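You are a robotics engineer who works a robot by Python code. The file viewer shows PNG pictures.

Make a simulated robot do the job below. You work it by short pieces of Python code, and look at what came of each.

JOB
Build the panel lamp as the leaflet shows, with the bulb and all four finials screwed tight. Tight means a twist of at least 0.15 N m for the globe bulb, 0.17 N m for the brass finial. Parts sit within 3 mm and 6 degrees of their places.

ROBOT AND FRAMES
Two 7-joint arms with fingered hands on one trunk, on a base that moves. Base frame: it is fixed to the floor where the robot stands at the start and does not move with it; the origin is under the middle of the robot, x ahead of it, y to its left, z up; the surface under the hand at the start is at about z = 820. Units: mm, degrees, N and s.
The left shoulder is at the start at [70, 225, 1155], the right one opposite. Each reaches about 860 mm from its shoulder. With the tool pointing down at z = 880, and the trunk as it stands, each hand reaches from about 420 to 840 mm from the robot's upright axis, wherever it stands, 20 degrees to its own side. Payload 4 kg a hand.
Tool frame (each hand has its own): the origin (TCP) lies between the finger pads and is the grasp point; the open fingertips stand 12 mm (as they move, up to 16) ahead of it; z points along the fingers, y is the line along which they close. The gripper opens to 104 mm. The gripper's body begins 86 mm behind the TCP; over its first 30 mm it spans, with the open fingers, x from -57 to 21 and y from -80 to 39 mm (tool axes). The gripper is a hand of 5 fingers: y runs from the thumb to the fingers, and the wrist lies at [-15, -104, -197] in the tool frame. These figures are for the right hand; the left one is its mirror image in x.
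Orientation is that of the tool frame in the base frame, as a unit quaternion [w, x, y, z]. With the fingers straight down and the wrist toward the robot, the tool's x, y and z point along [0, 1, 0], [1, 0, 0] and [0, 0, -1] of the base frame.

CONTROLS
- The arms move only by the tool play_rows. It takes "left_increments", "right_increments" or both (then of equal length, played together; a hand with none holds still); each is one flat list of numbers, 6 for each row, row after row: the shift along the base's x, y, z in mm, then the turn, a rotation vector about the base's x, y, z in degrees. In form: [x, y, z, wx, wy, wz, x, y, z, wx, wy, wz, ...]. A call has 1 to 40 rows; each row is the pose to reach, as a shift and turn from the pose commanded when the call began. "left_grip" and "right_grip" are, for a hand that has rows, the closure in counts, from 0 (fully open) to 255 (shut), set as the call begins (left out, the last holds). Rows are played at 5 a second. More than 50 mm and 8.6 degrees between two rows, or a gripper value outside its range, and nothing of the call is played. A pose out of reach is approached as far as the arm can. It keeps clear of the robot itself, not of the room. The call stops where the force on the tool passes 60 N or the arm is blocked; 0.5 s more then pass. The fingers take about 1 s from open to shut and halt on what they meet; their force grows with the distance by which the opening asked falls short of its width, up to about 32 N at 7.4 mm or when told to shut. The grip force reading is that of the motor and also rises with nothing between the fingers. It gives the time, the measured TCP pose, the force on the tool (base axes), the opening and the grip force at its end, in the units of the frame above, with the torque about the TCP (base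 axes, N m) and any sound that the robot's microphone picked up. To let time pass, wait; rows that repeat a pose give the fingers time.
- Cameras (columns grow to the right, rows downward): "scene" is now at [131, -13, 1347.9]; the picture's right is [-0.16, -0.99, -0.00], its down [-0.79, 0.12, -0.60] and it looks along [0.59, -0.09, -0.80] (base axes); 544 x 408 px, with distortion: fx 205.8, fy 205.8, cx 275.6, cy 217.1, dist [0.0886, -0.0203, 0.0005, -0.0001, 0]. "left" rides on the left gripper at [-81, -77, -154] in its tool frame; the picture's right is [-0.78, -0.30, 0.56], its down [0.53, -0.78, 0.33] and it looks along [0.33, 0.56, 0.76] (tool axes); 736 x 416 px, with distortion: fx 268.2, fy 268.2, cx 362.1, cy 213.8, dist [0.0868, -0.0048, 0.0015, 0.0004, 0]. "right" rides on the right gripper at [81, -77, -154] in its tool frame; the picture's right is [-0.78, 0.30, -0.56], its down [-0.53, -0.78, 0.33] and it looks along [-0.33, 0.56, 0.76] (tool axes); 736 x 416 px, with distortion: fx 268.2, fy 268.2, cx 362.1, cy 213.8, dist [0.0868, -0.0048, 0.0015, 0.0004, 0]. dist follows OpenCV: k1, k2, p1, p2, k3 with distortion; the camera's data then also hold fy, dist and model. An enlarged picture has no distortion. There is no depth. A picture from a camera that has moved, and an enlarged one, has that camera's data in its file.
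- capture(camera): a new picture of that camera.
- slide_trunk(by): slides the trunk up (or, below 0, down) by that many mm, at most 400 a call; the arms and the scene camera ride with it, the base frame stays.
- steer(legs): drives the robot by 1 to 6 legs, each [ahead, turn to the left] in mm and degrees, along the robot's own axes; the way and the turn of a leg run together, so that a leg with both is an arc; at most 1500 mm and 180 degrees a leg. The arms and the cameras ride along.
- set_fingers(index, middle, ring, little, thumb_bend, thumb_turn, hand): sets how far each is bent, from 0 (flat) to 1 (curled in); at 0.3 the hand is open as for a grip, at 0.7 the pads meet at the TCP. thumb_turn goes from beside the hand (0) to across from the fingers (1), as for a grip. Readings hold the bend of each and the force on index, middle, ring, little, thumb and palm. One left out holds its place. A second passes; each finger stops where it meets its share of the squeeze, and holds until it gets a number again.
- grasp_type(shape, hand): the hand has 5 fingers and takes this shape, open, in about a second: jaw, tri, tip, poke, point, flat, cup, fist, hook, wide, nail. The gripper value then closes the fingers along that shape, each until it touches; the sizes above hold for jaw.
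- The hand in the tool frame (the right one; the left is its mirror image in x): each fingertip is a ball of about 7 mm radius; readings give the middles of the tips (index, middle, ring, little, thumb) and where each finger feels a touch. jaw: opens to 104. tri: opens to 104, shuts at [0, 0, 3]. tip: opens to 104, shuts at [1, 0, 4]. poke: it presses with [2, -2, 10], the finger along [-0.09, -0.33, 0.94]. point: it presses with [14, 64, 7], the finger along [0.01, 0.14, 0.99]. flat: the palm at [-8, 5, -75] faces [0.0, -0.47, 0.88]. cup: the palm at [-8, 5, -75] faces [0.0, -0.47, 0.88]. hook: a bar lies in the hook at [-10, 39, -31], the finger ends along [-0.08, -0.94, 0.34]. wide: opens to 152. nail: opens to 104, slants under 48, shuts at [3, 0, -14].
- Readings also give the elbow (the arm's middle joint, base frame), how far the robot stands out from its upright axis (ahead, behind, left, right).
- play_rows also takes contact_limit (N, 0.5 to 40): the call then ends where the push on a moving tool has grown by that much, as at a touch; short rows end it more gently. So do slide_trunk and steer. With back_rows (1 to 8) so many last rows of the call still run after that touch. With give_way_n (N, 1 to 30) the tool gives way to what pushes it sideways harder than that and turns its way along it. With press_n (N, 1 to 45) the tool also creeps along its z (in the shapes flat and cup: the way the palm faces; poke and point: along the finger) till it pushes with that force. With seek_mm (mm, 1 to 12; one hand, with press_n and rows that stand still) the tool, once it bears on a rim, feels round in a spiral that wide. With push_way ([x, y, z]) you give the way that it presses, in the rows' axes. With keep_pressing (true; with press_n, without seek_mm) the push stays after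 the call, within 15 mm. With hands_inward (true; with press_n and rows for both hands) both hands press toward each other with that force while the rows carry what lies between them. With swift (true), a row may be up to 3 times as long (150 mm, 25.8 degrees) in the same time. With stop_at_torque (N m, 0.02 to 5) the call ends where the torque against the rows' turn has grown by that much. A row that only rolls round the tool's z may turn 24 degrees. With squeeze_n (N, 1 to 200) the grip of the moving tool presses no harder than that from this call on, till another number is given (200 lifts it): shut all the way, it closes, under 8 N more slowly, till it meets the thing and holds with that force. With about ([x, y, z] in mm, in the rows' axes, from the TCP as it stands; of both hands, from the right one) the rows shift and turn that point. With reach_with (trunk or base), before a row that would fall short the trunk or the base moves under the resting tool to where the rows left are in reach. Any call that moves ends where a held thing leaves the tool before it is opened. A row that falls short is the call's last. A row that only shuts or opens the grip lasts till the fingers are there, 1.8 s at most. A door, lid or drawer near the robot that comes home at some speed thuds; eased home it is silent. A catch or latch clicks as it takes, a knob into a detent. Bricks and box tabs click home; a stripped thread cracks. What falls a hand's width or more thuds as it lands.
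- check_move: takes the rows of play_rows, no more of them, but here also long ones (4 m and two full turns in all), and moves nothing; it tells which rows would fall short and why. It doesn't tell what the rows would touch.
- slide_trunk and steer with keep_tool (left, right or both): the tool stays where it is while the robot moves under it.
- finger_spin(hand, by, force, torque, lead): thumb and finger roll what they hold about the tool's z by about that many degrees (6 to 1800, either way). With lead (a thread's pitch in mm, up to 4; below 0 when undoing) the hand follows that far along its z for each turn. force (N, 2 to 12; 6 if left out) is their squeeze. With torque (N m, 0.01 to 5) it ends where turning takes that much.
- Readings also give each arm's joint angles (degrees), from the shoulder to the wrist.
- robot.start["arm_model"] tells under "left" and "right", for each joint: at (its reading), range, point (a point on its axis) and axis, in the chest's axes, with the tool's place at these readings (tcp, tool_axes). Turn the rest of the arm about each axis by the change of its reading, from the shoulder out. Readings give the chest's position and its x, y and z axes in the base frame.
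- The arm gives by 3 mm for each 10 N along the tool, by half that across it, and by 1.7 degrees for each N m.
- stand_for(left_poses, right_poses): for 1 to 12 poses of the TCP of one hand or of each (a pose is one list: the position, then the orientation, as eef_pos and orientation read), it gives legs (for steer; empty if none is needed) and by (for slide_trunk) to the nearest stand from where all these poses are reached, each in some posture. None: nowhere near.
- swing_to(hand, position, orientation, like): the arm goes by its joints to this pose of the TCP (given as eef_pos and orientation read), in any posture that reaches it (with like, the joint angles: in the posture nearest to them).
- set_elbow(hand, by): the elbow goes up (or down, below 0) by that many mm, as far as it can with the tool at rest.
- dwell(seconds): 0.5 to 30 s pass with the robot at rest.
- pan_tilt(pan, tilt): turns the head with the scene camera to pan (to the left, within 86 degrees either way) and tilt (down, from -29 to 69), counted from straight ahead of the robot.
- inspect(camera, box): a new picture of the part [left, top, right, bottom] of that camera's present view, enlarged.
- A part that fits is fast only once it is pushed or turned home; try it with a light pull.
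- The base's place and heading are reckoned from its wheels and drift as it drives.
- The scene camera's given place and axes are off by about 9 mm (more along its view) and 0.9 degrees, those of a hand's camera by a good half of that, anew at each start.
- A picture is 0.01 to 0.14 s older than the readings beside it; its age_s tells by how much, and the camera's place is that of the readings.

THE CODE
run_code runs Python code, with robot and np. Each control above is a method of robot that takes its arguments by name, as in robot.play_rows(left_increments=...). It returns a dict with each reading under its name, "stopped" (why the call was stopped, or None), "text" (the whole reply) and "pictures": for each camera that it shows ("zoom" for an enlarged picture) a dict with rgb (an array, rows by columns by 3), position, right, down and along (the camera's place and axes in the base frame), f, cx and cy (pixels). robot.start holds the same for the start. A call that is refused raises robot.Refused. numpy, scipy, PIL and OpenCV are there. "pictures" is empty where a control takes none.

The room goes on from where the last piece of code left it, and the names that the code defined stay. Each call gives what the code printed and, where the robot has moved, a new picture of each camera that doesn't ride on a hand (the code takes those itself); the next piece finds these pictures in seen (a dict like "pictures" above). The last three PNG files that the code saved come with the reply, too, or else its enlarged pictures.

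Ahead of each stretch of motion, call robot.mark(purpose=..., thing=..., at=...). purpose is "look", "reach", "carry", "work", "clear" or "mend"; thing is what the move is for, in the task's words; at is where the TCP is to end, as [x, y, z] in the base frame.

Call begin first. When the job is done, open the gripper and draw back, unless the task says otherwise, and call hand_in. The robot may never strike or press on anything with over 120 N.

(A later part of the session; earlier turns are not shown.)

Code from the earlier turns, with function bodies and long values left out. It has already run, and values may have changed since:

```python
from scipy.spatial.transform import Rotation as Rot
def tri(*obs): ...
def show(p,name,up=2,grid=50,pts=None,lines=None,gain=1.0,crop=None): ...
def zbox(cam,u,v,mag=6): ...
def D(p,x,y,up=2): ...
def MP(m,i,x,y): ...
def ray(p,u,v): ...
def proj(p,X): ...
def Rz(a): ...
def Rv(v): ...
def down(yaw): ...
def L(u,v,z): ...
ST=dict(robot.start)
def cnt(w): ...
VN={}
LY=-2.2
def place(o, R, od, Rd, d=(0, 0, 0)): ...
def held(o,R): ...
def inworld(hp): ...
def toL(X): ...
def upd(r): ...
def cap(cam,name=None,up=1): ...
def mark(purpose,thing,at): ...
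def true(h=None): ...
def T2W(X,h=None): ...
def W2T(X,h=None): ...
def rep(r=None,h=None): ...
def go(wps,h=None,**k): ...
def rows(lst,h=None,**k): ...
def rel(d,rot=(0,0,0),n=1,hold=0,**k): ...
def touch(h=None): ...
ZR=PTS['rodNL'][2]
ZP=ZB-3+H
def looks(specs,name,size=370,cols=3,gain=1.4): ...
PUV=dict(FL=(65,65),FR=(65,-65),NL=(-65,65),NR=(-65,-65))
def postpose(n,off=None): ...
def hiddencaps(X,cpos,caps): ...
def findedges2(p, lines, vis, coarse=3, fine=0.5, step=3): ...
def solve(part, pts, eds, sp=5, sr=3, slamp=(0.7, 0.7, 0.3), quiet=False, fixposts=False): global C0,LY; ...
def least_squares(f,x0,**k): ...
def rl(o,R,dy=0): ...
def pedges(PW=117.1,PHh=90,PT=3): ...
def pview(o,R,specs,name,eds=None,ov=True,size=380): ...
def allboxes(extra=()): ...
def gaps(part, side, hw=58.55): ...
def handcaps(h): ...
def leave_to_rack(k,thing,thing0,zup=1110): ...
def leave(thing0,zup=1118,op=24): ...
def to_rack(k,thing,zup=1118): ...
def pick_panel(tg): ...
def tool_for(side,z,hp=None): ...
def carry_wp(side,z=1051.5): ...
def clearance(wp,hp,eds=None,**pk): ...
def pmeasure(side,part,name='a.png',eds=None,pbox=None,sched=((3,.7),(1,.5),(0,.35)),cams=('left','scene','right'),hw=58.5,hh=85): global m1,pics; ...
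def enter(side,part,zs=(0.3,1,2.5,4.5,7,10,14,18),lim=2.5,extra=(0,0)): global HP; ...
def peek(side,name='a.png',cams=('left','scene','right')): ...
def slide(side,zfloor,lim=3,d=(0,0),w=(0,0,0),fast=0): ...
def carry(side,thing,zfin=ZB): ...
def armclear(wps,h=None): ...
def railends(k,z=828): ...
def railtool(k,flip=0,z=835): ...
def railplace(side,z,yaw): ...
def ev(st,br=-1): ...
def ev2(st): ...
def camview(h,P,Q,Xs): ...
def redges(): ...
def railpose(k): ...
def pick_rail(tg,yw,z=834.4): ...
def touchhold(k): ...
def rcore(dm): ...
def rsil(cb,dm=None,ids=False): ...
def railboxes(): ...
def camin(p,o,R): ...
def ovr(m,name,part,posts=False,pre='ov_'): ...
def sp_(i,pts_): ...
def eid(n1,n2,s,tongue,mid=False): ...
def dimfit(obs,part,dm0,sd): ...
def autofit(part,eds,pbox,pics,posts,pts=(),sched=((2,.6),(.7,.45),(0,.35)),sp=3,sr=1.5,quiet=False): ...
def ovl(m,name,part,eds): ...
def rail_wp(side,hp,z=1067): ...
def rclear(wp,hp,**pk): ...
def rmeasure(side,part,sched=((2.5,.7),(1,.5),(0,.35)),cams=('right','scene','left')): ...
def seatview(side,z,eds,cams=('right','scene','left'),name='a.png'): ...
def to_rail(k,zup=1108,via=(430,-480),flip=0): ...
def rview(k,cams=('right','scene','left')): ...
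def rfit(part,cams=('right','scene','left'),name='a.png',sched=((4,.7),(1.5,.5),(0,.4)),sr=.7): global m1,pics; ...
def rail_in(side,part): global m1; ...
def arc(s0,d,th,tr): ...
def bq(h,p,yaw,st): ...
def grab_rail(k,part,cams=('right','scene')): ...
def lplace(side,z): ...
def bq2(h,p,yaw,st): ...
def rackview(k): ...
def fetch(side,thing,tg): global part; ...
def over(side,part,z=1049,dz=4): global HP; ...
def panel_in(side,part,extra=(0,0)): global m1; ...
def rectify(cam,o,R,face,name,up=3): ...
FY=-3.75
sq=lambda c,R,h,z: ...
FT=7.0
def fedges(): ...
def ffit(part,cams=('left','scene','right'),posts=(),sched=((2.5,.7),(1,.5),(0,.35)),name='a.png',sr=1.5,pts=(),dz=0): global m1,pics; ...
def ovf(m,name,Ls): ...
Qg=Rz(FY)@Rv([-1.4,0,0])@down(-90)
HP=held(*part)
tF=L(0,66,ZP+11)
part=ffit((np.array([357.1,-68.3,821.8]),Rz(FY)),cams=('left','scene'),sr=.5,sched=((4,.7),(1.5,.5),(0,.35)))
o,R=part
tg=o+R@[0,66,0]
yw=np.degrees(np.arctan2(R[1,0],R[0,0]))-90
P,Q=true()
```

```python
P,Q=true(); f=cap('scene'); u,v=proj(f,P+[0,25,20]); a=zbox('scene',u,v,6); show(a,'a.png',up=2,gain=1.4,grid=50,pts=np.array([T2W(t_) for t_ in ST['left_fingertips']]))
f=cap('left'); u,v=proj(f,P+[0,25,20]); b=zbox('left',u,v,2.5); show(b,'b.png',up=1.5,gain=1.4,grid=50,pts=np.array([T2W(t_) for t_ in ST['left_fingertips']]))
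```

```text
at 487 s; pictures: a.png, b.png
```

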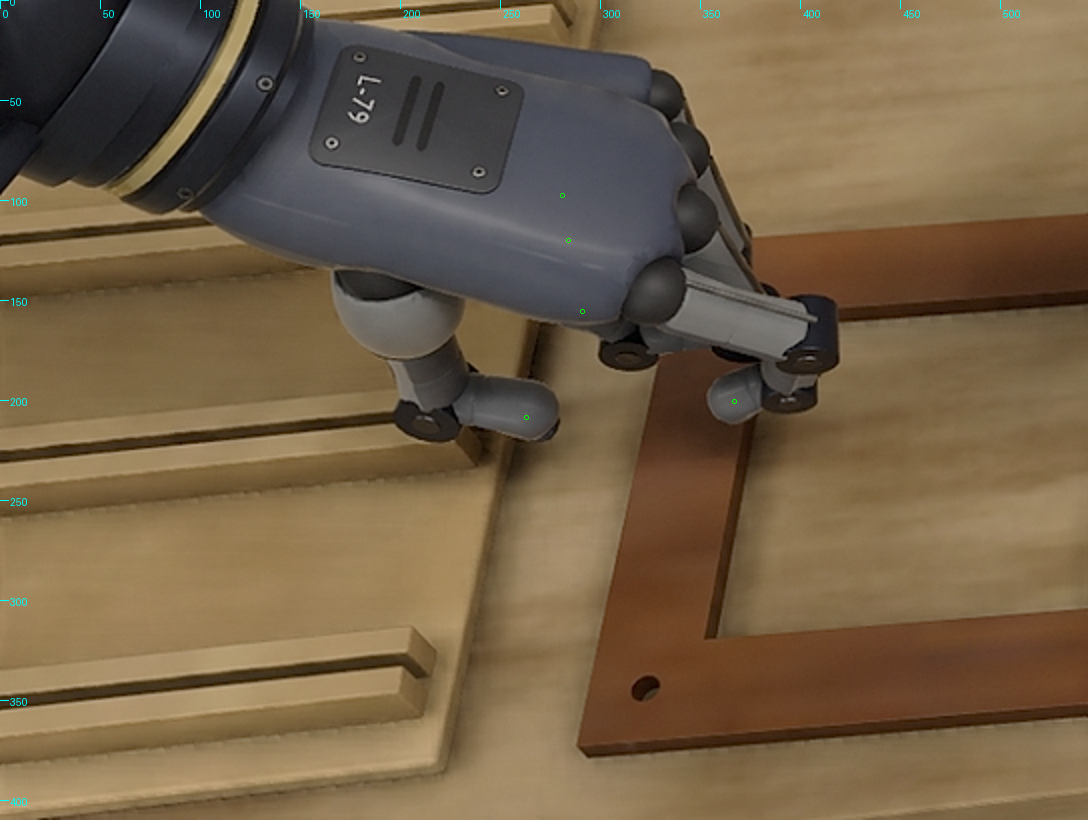

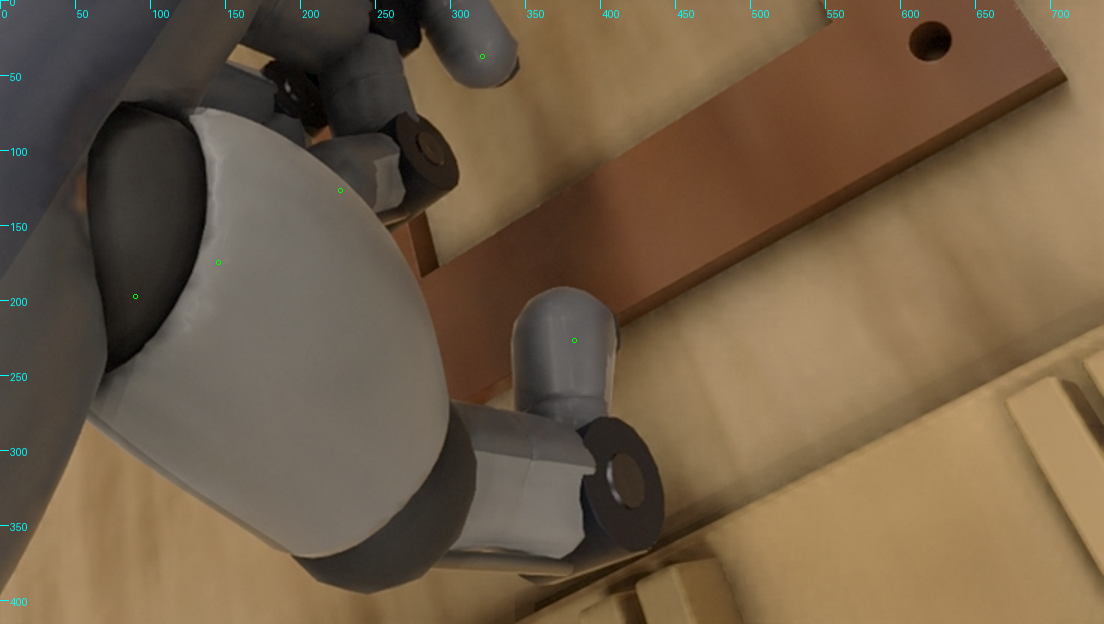

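```python
print(tri(D(a,425,420),D(b,627,482,1.5)))
for c_ in('left','scene'): VN.pop((c_,ST['t']),None)
part=ffit(part,cams=('left','scene'),sr=.5,sched=((2,.6),(0,.35))); o,R=part
Qg=down(yw); tg=o+R@[0,66,0]-Qg@[-1.3,-.7,0]; tg[2]=821.8+4+7-14.4
go([(tg,Qg)],v=12,hold=1)
rows([[0,0,0]]*4,press_n=3); touch()
rows([[0,0,0]]*5,press_n=3,grip=255,squeeze_n=6); touch(); print(true()[0])
P,Q=true(); m2=looks([('scene',P+[0,0,12],2.5),('right',P+[0,0,12],2),('left',P+[0,0,12],.8)],'b.png')
```

```text
(array([357.52,  43.98, 873.57]), [1.0, 1.0])
lamp [ 395.49 -280.75] -4.24 posts {'FL': [-0.0, 0.0, -0.0], 'FR': [0.0, -0.0, 0.0], 'NL': [-0.0, -0.0, -0.0], 'NR': [0.0, 0.0, -0.0]} 
 views [('left', [0.49, -0.41, 0.48, -0.09, 0.05, 0.07]), ('scene', [-0.03, 0.03, -0.03, 0.01, 0.0, -0.0])]
 edges {('left', 'part'): (441, 0.04), ('scene', 'part'): (1331, 0.19)}
frame [355.32 -72.06 821.89] [-0.05 -0.01 -4.15] hold [ 0.34 66.26 30.49]
part in lamp [-55.51 205.14 821.89] rot [-0.05 -0.01  0.09]
t=487.8 stop=None pos=[362.38  -8.25 816.5 ] ypr=[-94.04   0.46   0.1 ] F=[-0.1, 0.6, -1.2] T=[-0.01, -0.04, 0.0] open=41.1 gf=0.0 ff=[0.0, 0.1, 0.1, 0.1, 0.0, 0.0] q=[56, 45, -77, 70, 110, -62, -84] chest=1259.5000000000002
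   > left joints allow a turn about the tool's z of: [110.0, -40.0]
t=488.9 stop=None pos=[361.48  -7.74 815.  ] ypr=[-93.92   0.57  -0.14] F=[0.5, -0.8, 1.9] T=[0.16, -0.02, -0.01] open=41.1 gf=0.0 ff=[0.0, 0.0, 0.0, 0.1, 3.1, 0.1] q=[56, 44, -77, 69, 110, -62, -85] chest=1259.9000000000003
   > left joints allow a turn about the tool's z of: [110.0, -40.0]
['left_fingertips: [[-0.7, 27.3, -13.3], [8.9, -3.2, -46.9], [25.8, -7.2, -55.1], [36.0, -8.3, -61.2], [-1.7, -27.6, -14.8]]', 'left_touch: [-, -, -, -, [1.0, -55.2, -12.6]]']
t=491.2 stop=None pos=[360.68  -7.43 814.1 ] ypr=[-94.04   0.34  -0.01] F=[-0.2, 1.3, 3.8] T=[-0.05, -0.01, 0.0] open=22.6 gf=6.2 ff=[9.2, 0.0, 0.0, 0.0, 8.7, 0.0] q=[55, 44, -77, 69, 110, -62, -85] chest=1259.9000000000003
   > left joints allow a turn about the tool's z of: [110.0, -40.0]
['left_fingertips: [[-3.0, 17.4, -14.2], [9.6, -2.5, -59.2], [24.9, -5.4, -65.0], [36.8, -6.7, -69.9], [-1.8, -20.5, -15.0]]', 'left_touch: [[-1.3, 13.3, -10.4], -, -, -, [-1.1, -14.8, -12.6]]']
[361.36  -7.93 814.63]
at 491 s; pictures: scene, a.png, ov_a.png, b.png
```

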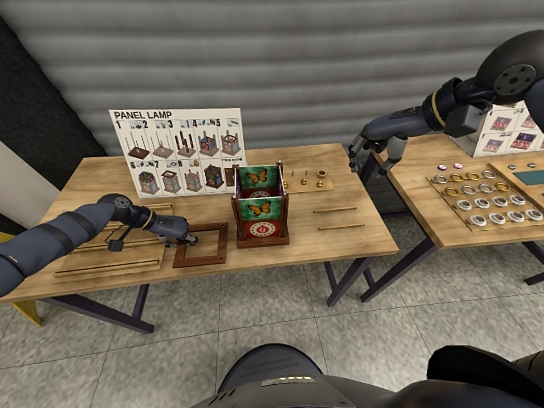

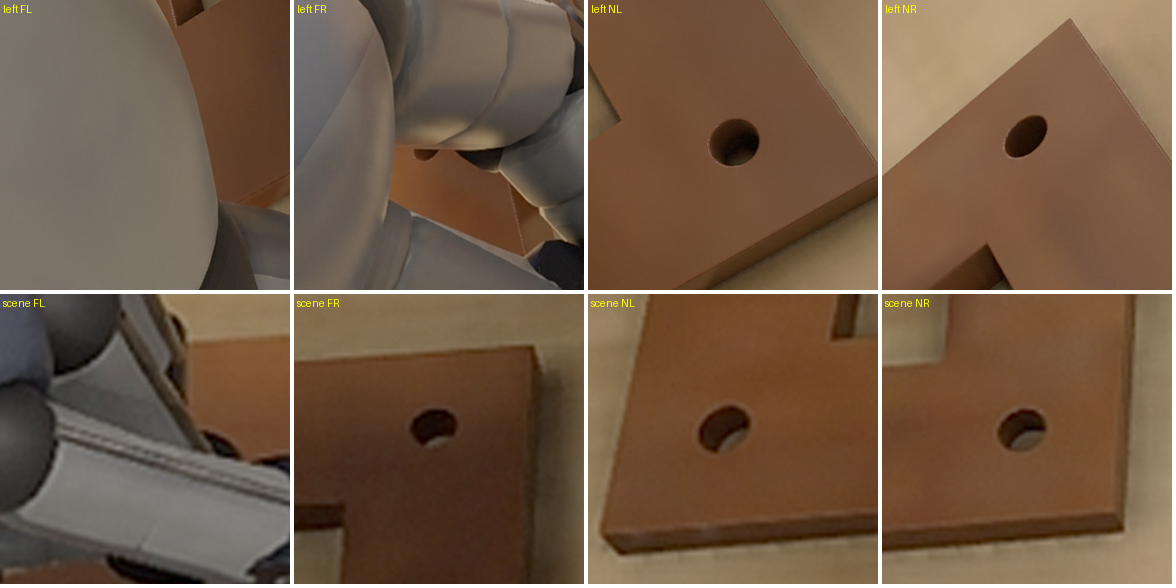

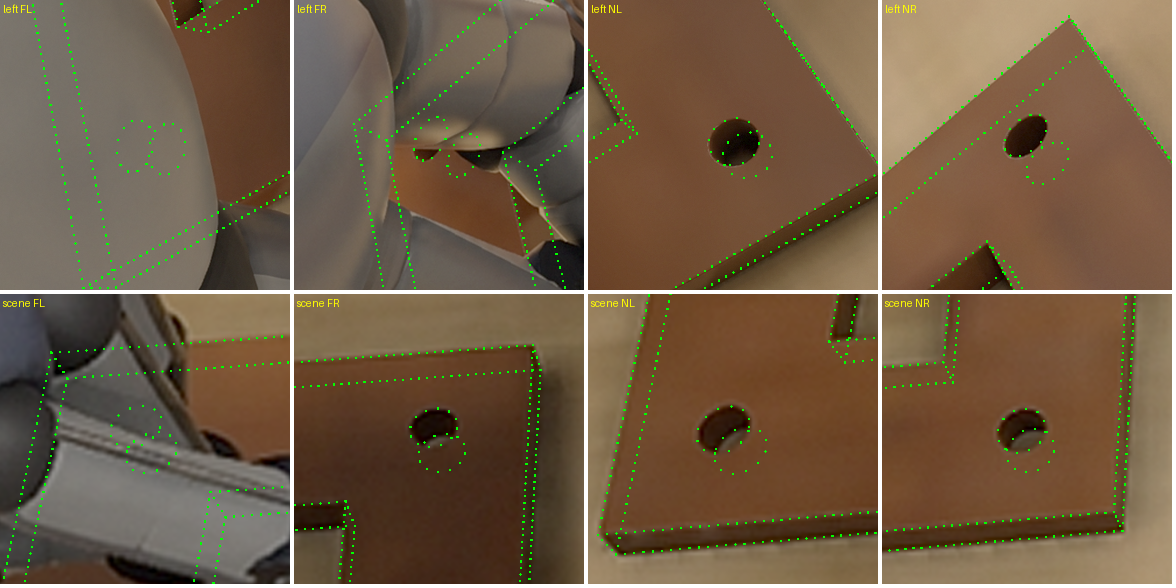

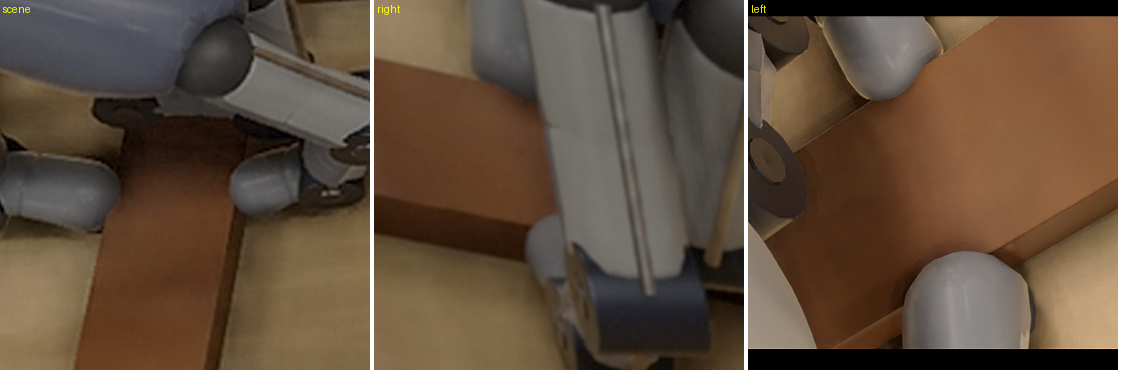

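```python
HP=held(*part); o0=part[0].copy()
rows([[0,0,z] for z in(4,9,14,14,14)]); touch()
m2=looks([('scene',o0+[0,0,10],1.1),('left',true()[0]+[0,0,12],.8),('right',o0+[0,0,10],.7)],'b.png')
o,R=part; m1=looks([('scene',o0+R@[sx*65,sy*65,12],2.5) for sx,sy in((1,1),(1,-1),(-1,1),(-1,-1))]+[('left',o0+R@[-65,sy*65,12],.8) for sy in(1,-1)],'a.png',size=370)
```

```text
t=492.3 stop=None pos=[361.38  -7.44 826.1 ] ypr=[-94.04   0.46  -0.02] F=[-0.4, 0.0, -0.2] T=[0.04, -0.01, 0.03] open=21.8 gf=6.5 ff=[6.6, 0.0, 0.0, 0.1, 6.6, 0.0] q=[56, 45, -77, 71, 110, -62, -83] chest=1260.4000000000003
   > left joints allow a turn about the tool's z of: [110.0, -40.0]
['left_fingertips: [[-2.7, 19.1, -13.8], [8.8, -2.1, -58.7], [24.7, -4.2, -65.8], [36.8, -6.7, -69.9], [-2.1, -19.5, -14.8]]', 'left_touch: [[-2.7, 14.8, -13.1], -, -, -, [0.2, -14.3, -10.2]]']
at 492 s; pictures: scene, b.png, a.png
```

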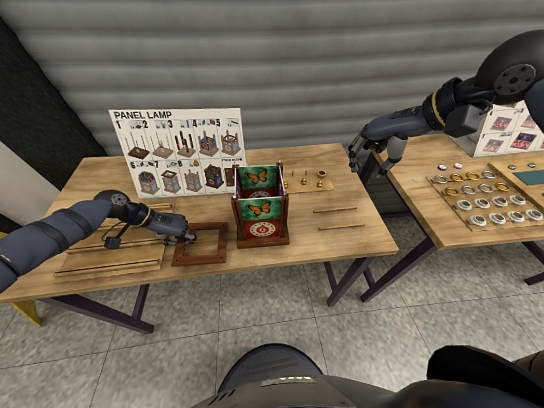

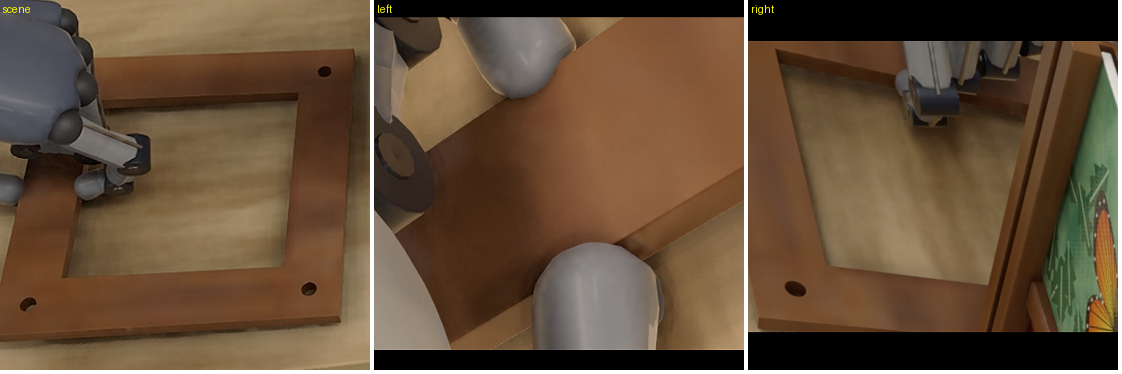

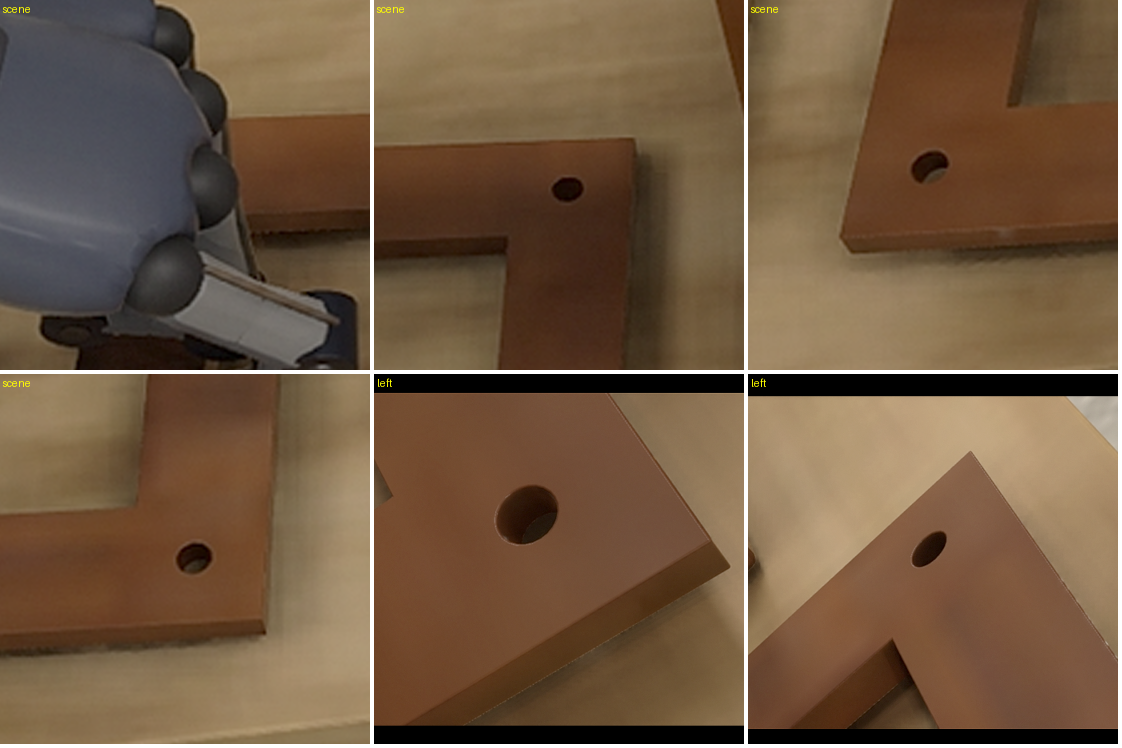

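```python
pk=[('part',(65,-65,FT),MP(m1,1,567,189)),('part',(-65,65,FT),MP(m1,2,929,167)),('part',(-65,-65,FT),MP(m1,3,194,558)),('part',(-65,65,FT),MP(m1,4,527,515)),('part',(-65,-65,FT),MP(m1,5,929,549)),('part',(-80,80,FT),MP(m1,4,710,540)),('part',(-80,-80,FT),MP(m1,5,970,451)),('part',(80,-80,FT),MP(m1,1,635,138)),('part',(-80,80,FT),MP(m1,2,840,236))]
g=solve((o0+[0,0,6],R),pk,[],sp=10,sr=6)
part=ffit(g,cams=('left','scene'),sr=1,sched=((1,.5),(0,.35)))
def fz(part): print('bottom corners z',{n:round((part[0]+part[1]@[u*80/65,v*80/65,0])[2],1) for n,(u,v) in PUV.items()})
fz(part); print(W2T(part[0]+part[1]@[0,80,0]),W2T(part[0]+part[1]@[0,52,0]))
```

```text
lamp [ 395.49 -280.75] -4.24 posts {'FL': [-0.0, 0.0, -0.0], 'FR': [0.0, -0.0, 0.0], 'NL': [-0.0, -0.0, -0.0], 'NR': [0.0, 0.0, -0.0]} 
 views [('left', [0.58, 0.78, -0.43, 0.01, -0.01, 0.0]), ('scene', [-0.04, -0.05, 0.03, -0.0, 0.0, -0.0])]
 pts res [0.27 0.2  0.08 0.14 0.17 0.13 0.11 0.16 0.41]
lamp [ 395.49 -280.75] -4.24 posts {'FL': [-0.0, 0.0, -0.0], 'FR': [0.0, -0.0, 0.0], 'NL': [-0.0, -0.0, -0.0], 'NR': [0.0, 0.0, -0.0]} 
 views [('left', [0.34, 0.7, -0.38, -0.07, 0.0, 0.0]), ('scene', [-0.02, -0.04, 0.02, 0.0, 0.0, -0.0])]
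 edges {('left', 'part'): (420, 0.05), ('scene', 'part'): (1185, 0.17)}
frame [355.02 -73.51 829.95] [ 3.46  0.8  -4.1 ] hold [-1.77 65.9  -4.15]
part in lamp [-55.7  203.68 829.95] rot [3.43 0.92 0.15]
bottom corners z {'FL': np.float64(833.5), 'FR': np.float64(823.9), 'NL': np.float64(836.0), 'NR': np.float64(826.4)}
[ -1.61 -13.99  -8.33] [-1.67 13.97 -6.87]
at 492 s; pictures: a.png, ov_a.png
```

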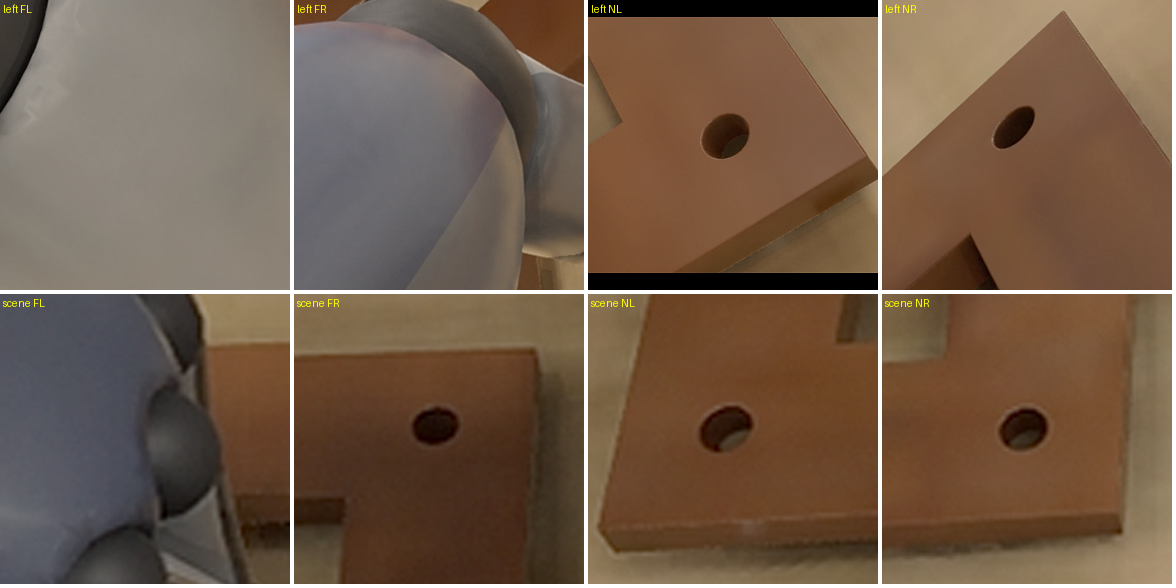

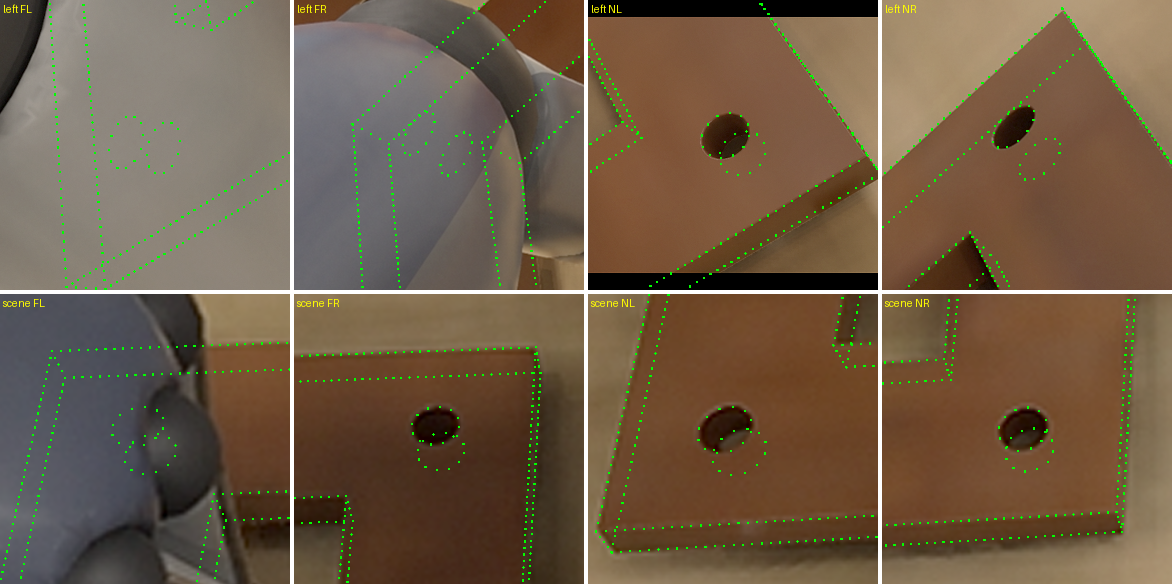

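```python
HP=held(*part); h0=HP
r=upd(robot.dwell(seconds=3)); rep(r); touch()
part=ffit(inworld(HP),cams=('left','scene'),sr=2,sched=((2,.6),(1,.5),(0,.35))); fz(part); HP=held(*part)
print(HP[0]-h0[0],np.degrees(Rot.from_matrix(h0[1].T@HP[1]).as_rotvec()))
```

```text
t=495.3 stop=None pos=[361.28  -7.54 825.9 ] ypr=[-94.04   0.46  -0.02] F=[0.2, 0.5, -0.8] T=[0.02, 0.02, -0.02] open=21.8 gf=6.1 ff=[6.7, 0.0, 0.0, 0.0, 6.8, 0.1] q=[56, 45, -77, 71, 110, -62, -83] chest=1260.4000000000003
['left_fingertips: [[-3.0, 18.3, -12.4], [8.8, -2.1, -58.7], [24.7, -4.2, -65.8], [36.8, -6.7, -69.9], [-3.0, -21.2, -14.8]]', 'left_touch: [[-1.9, 14.1, -13.1], -, -, -, [-1.2, -15.3, -10.7]]']
lamp [ 395.49 -280.75] -4.24 posts {'FL': [-0.0, 0.0, -0.0], 'FR': [0.0, -0.0, 0.0], 'NL': [-0.0, -0.0, -0.0], 'NR': [0.0, 0.0, -0.0]} 
 views [('left', [0.35, 0.69, -0.52, -0.06, 0.01, 0.02]), ('scene', [-0.02, -0.04, 0.03, -0.0, -0.0, -0.0])]
 edges {('left', 'part'): (430, 0.04), ('scene', 'part'): (1181, 0.17)}
frame [355.23 -73.35 830.29] [ 2.93  0.8  -3.78] hold [-1.45 65.58 -4.82]
part in lamp [-55.5  203.85 830.29] rot [2.9  0.91 0.46]
bottom corners z {'FL': np.float64(833.1), 'FR': np.float64(825.0), 'NL': np.float64(835.6), 'NR': np.float64(827.5)}
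[ 0.32 -0.32 -0.68] [-0.53 -0.03  0.29]
at 495 s; pictures: scene, a.png, ov_a.png
```

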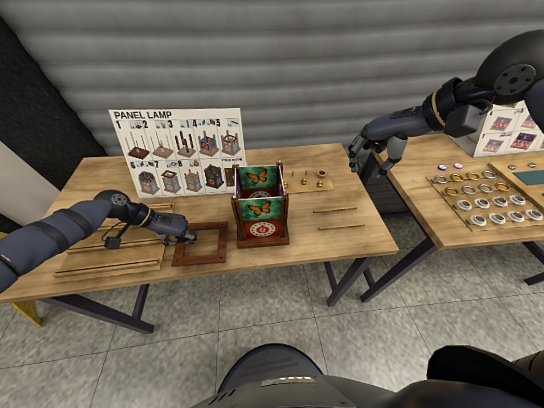

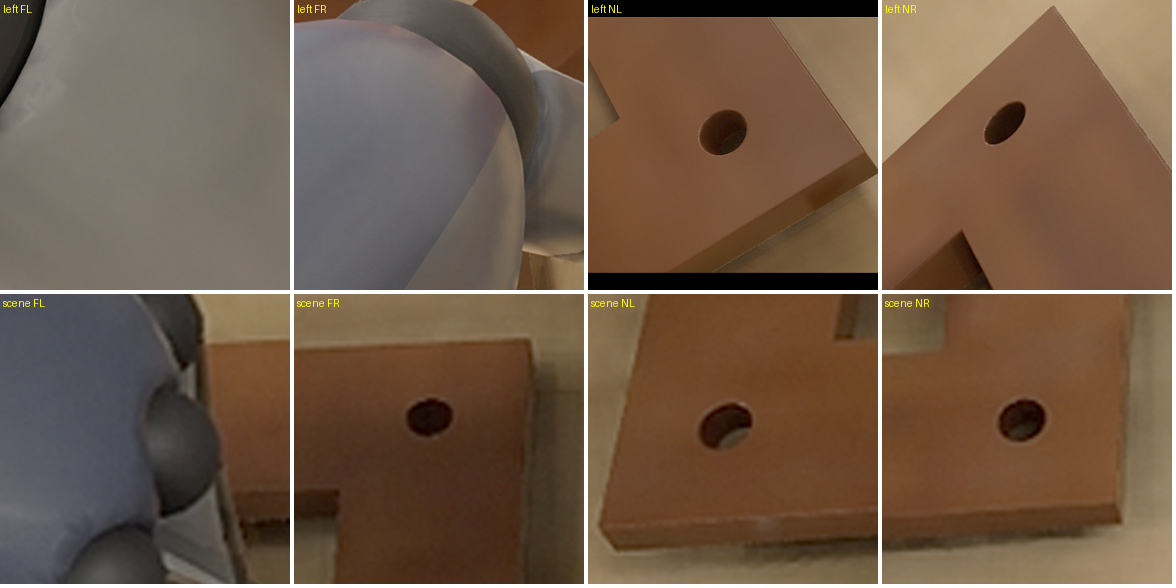

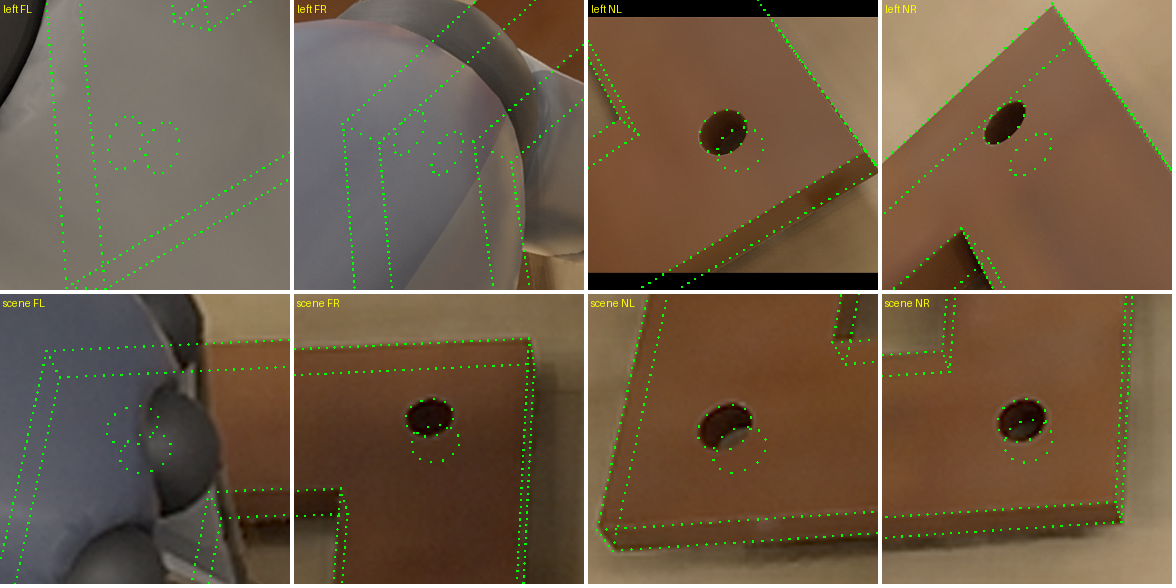

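```python
def ftarget(z,d=(0,0)): return L(d[0],d[1],z),Rz(LY)
P,Q=true(); t,Qt=place(*part,*ftarget(1068)); tF=t-[0,0,1068-ZP]
wp=[(np.r_[P[:2],t[2]+20],Qt),(t+[0,0,20],Qt),(t,Qt)]; r=go(wp,check=True,v=22,acc=6,blend=25)
if 'every row is in reach' in r['text']:
    mark('carry','top frame',tF); go(wp,v=22,acc=6,blend=25,hold=2); touch()
    part=ffit(inworld(HP),posts=list(PUV),sr=2,sched=((3,.7),(1.2,.5),(0,.35)),dz=-8); fz(part)
```

```text
25 rows: every row is in reach
left fingertips at the last pose, as now bent (base frame): [[400.0, -222.0, 1075.0], [412.0, -201.0, 1120.0], [428.0, -200.0, 1127.0], [440.0, -198.0, 1131.0], [402.0, -184.0, 1075.0]]
t=500.8 stop=None pos=[ 402.71 -215.98 1060.6 ] ypr=[-94.38  -2.9   -0.79] F=[-1.0, -0.5, -0.4] T=[0.08, -0.01, -0.01] open=21.7 gf=5.2 ff=[6.7, 0.0, 0.1, 0.0, 6.7, 0.1] q=[80, 27, -75, 77, 107, -70, -49] chest=1259.6000000000001
   > left joints allow a turn about the tool's z of: [80.0, -220.0]
['left_fingertips: [[-3.0, 18.3, -12.4], [8.8, -2.1, -58.7], [24.7, -4.2, -65.8], [36.8, -6.7, -69.9], [-3.0, -21.2, -14.8]]', 'left_touch: [[-2.1, 14.5, -11.7], -, -, -, [-1.1, -14.8, -10.8]]']
lamp [ 394.79 -280.52] -4.25 posts {'FL': [0.1, 0.6, -0.0], 'FR': [-0.8, -0.2, 0.2], 'NL': [0.2, -0.2, 0.3], 'NR': [0.5, -0.2, -0.5]} 
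 views [('left', [-0.85, 1.43, -0.63, -0.05, -0.0, 0.01]), ('right', [-0.79, -1.19, -0.21, 0.05, 0.05, 0.02]), ('scene', [0.1, -0.01, 0.23, -0.01, -0.01, 0.0])]
 edges {('left', 'part'): (394, 0.06), ('left', 'NL'): (102, 0.08), ('right', 'part'): (516, 0.09), ('right', 'FL'): (97, 0.09), ('right', 'FR'): (48, 0.12), ('right', 'NL'): (80, 0.05), ('right', 'NR'): (118, 0.11), ('scene', 'part'): (989, 0.15), ('scene', 'FL'): (18, 0.17), ('scene', 'FR'): (45, 0.33), ('scene', 'NL'): (43, 0.17), ('scene', 'NR'): (39, 0.21)}
frame [ 395.98 -280.87 1068.08] [ 0.09  0.29 -4.44] hold [-1.56 65.33 -4.46]
part in lamp [   1.21   -0.26 1068.08] rot [ 0.08  0.29 -0.18]
bottom corners z {'FL': np.float64(1067.8), 'FR': np.float64(1067.6), 'NL': np.float64(1068.6), 'NR': np.float64(1068.4)}
at 501 s; pictures: scene, a.png, ov_a.png
```

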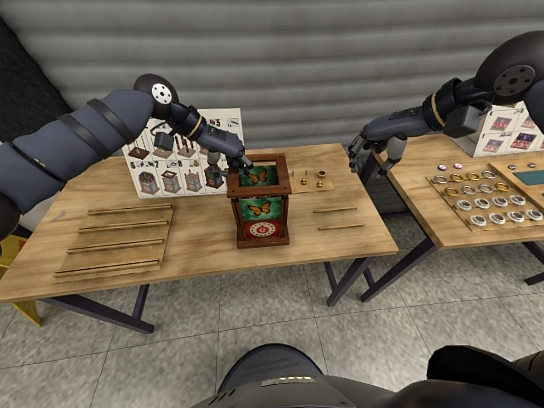

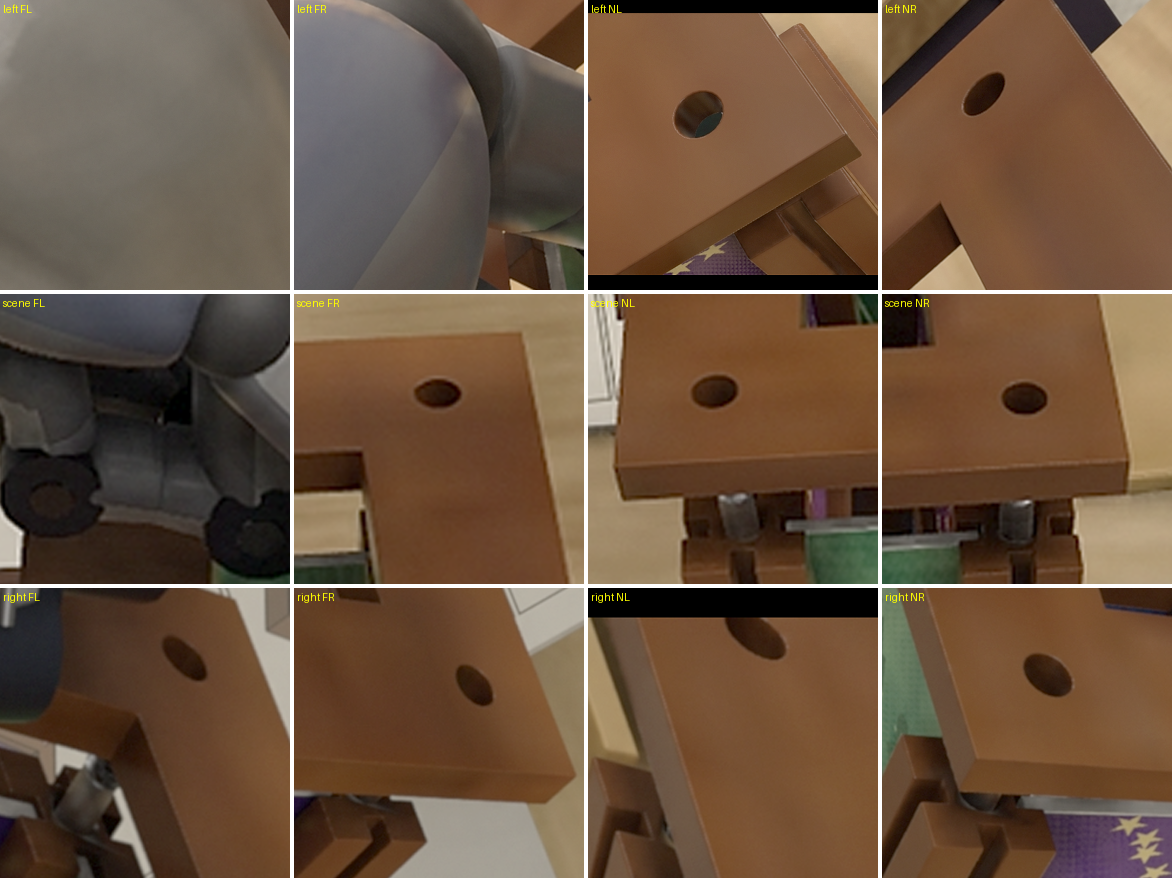

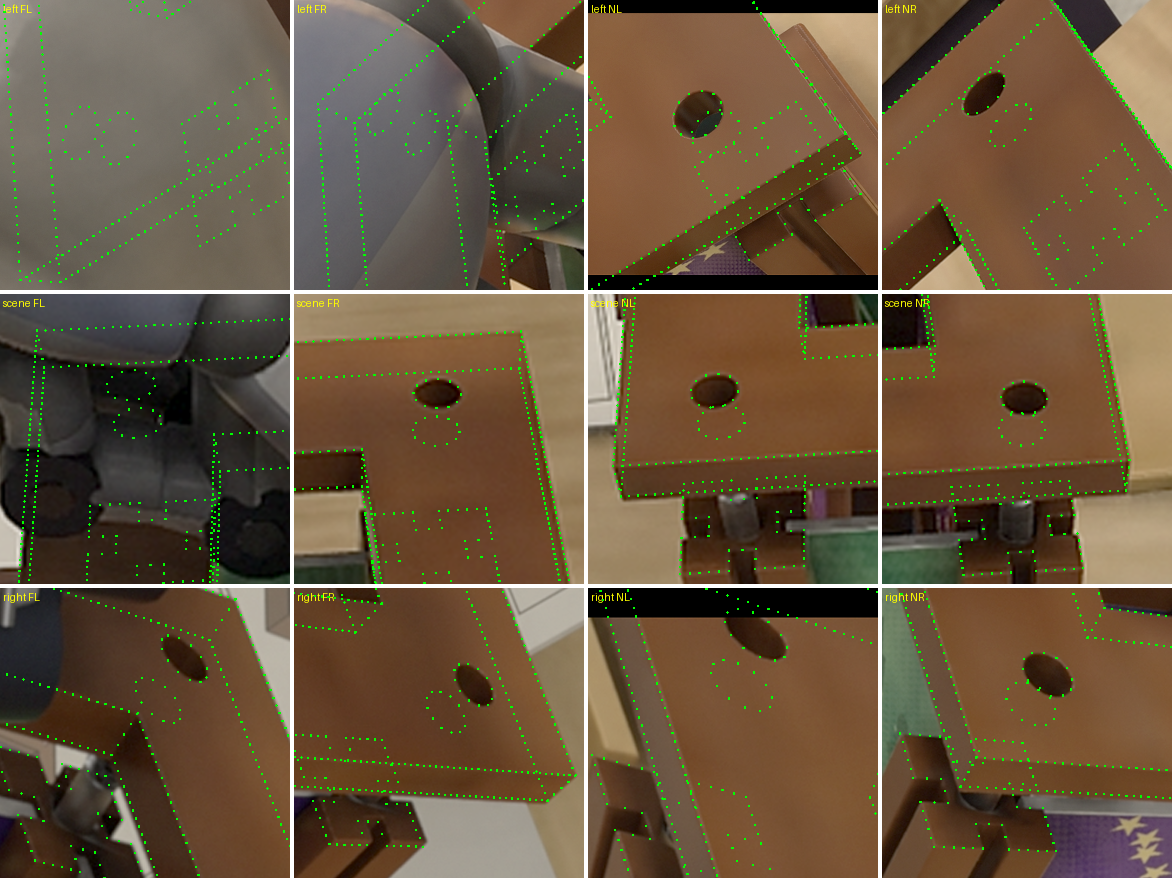

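```python
def rodobs(m,i,pts_,n): return [('lamp',np.array([*PUV[n],1050.]),np.array([0,0,1.]),MP(m,i,*q),3.) for q in pts_]
def rodres(obs):
    for b,A,e,ob,w in obs:
        o_,d_=ray(*ob); n_=np.cross(d_,[0,0,1]); n_/=np.linalg.norm(n_); print(ob[0]['cam'],A[:2],'normal(lamp)',(Rz(-LY)@n_)[:2].round(2),'rod is off by',round((o_-L(*A))@n_,2))
rodres(rodobs(m1,6,[(738.5,520)],'NL')+rodobs(m1,7,[(1017,520)],'NR')+rodobs(m1,8,[(76,803),(92,777)],'FL')+rodobs(m1,11,[(980,797)],'NR'))
HP=held(*part); d=Rz(LY)@[-.9,.25,0]; rows([[d[0]*.6,d[1]*.6,-2],[d[0],d[1],-4],[d[0],d[1],-5],[d[0],d[1],-5]])
part=ffit(inworld(HP),posts=list(PUV),sr=2,sched=((2,.6),(.8,.5),(0,.35)),dz=-8); fz(part)
def holes(part):
    for n,(u,v) in PUV.items(): print(n,(toL(part[0]+part[1]@[u,v,0])-[u,v,ZR]).round(2),end='  ')
    print()
holes(part)
```

```text
scene [-65.  65.] normal(lamp) [ 0.18 -0.98] rod is off by -0.39
scene [-65. -65.] normal(lamp) [-0.17 -0.99] rod is off by 0.06
right [65. 65.] normal(lamp) [ 0.76 -0.65] rod is off by -0.7
right [65. 65.] normal(lamp) [ 0.76 -0.65] rod is off by -0.7
right [-65. -65.] normal(lamp) [ 0.79 -0.61] rod is off by 0.82
t=501.7 stop=None pos=[ 400.81 -215.76 1054.8 ] ypr=[-94.38  -2.79  -0.91] F=[0.9, -0.2, -1.2] T=[0.01, -0.01, 0.02] open=21.7 gf=5.4 ff=[6.7, 0.0, 0.0, 0.0, 6.7, 0.0] q=[79, 27, -75, 77, 107, -70, -49] chest=1259.6000000000001
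   > left joints allow a turn about the tool's z of: [80.0, -220.0]
lamp [ 395.18 -280.44] -4.06 posts {'FL': [-0.1, 0.1, -0.1], 'FR': [-0.2, 0.1, -0.0], 'NL': [0.2, -0.1, 0.2], 'NR': [0.1, -0.1, -0.8]} 
 views [('left', [-1.74, 1.86, -1.79, -0.07, 0.03, 0.1]), ('right', [-0.65, -1.15, -0.71, 0.06, 0.0, 0.02]), ('scene', [0.14, -0.04, 0.17, -0.0, -0.01, -0.0])]
 edges {('left', 'part'): (390, 0.05), ('left', 'NL'): (86, 0.13), ('right', 'part'): (516, 0.08), ('right', 'FL'): (68, 0.1), ('right', 'FR'): (63, 0.09), ('right', 'NL'): (66, 0.05), ('right', 'NR'): (106, 0.12), ('scene', 'part'): (1030, 0.14), ('scene', 'FL'): (10, 0.17), ('scene', 'FR'): (58, 0.28), ('scene', 'NL'): (35, 0.08), ('scene', 'NR'): (28, 0.11)}
frame [ 394.91 -280.16 1062.72] [ 0.11  0.26 -4.43] hold [-1.57 65.47 -4.2 ]
part in lamp [  -0.29    0.26 1062.72] rot [ 0.1   0.26 -0.36]
bottom corners z {'FL': np.float64(1062.5), 'FR': np.float64(1062.2), 'NL': np.float64(1063.2), 'NR': np.float64(1062.9)}
FL [ 0.12 -0.15  1.74]  FR [-0.71 -0.15  1.51]  NL [0.12 0.67 2.33]  NR [-0.7   0.67  2.1 ]
at 502 s; pictures: scene, a.png, ov_a.png
```

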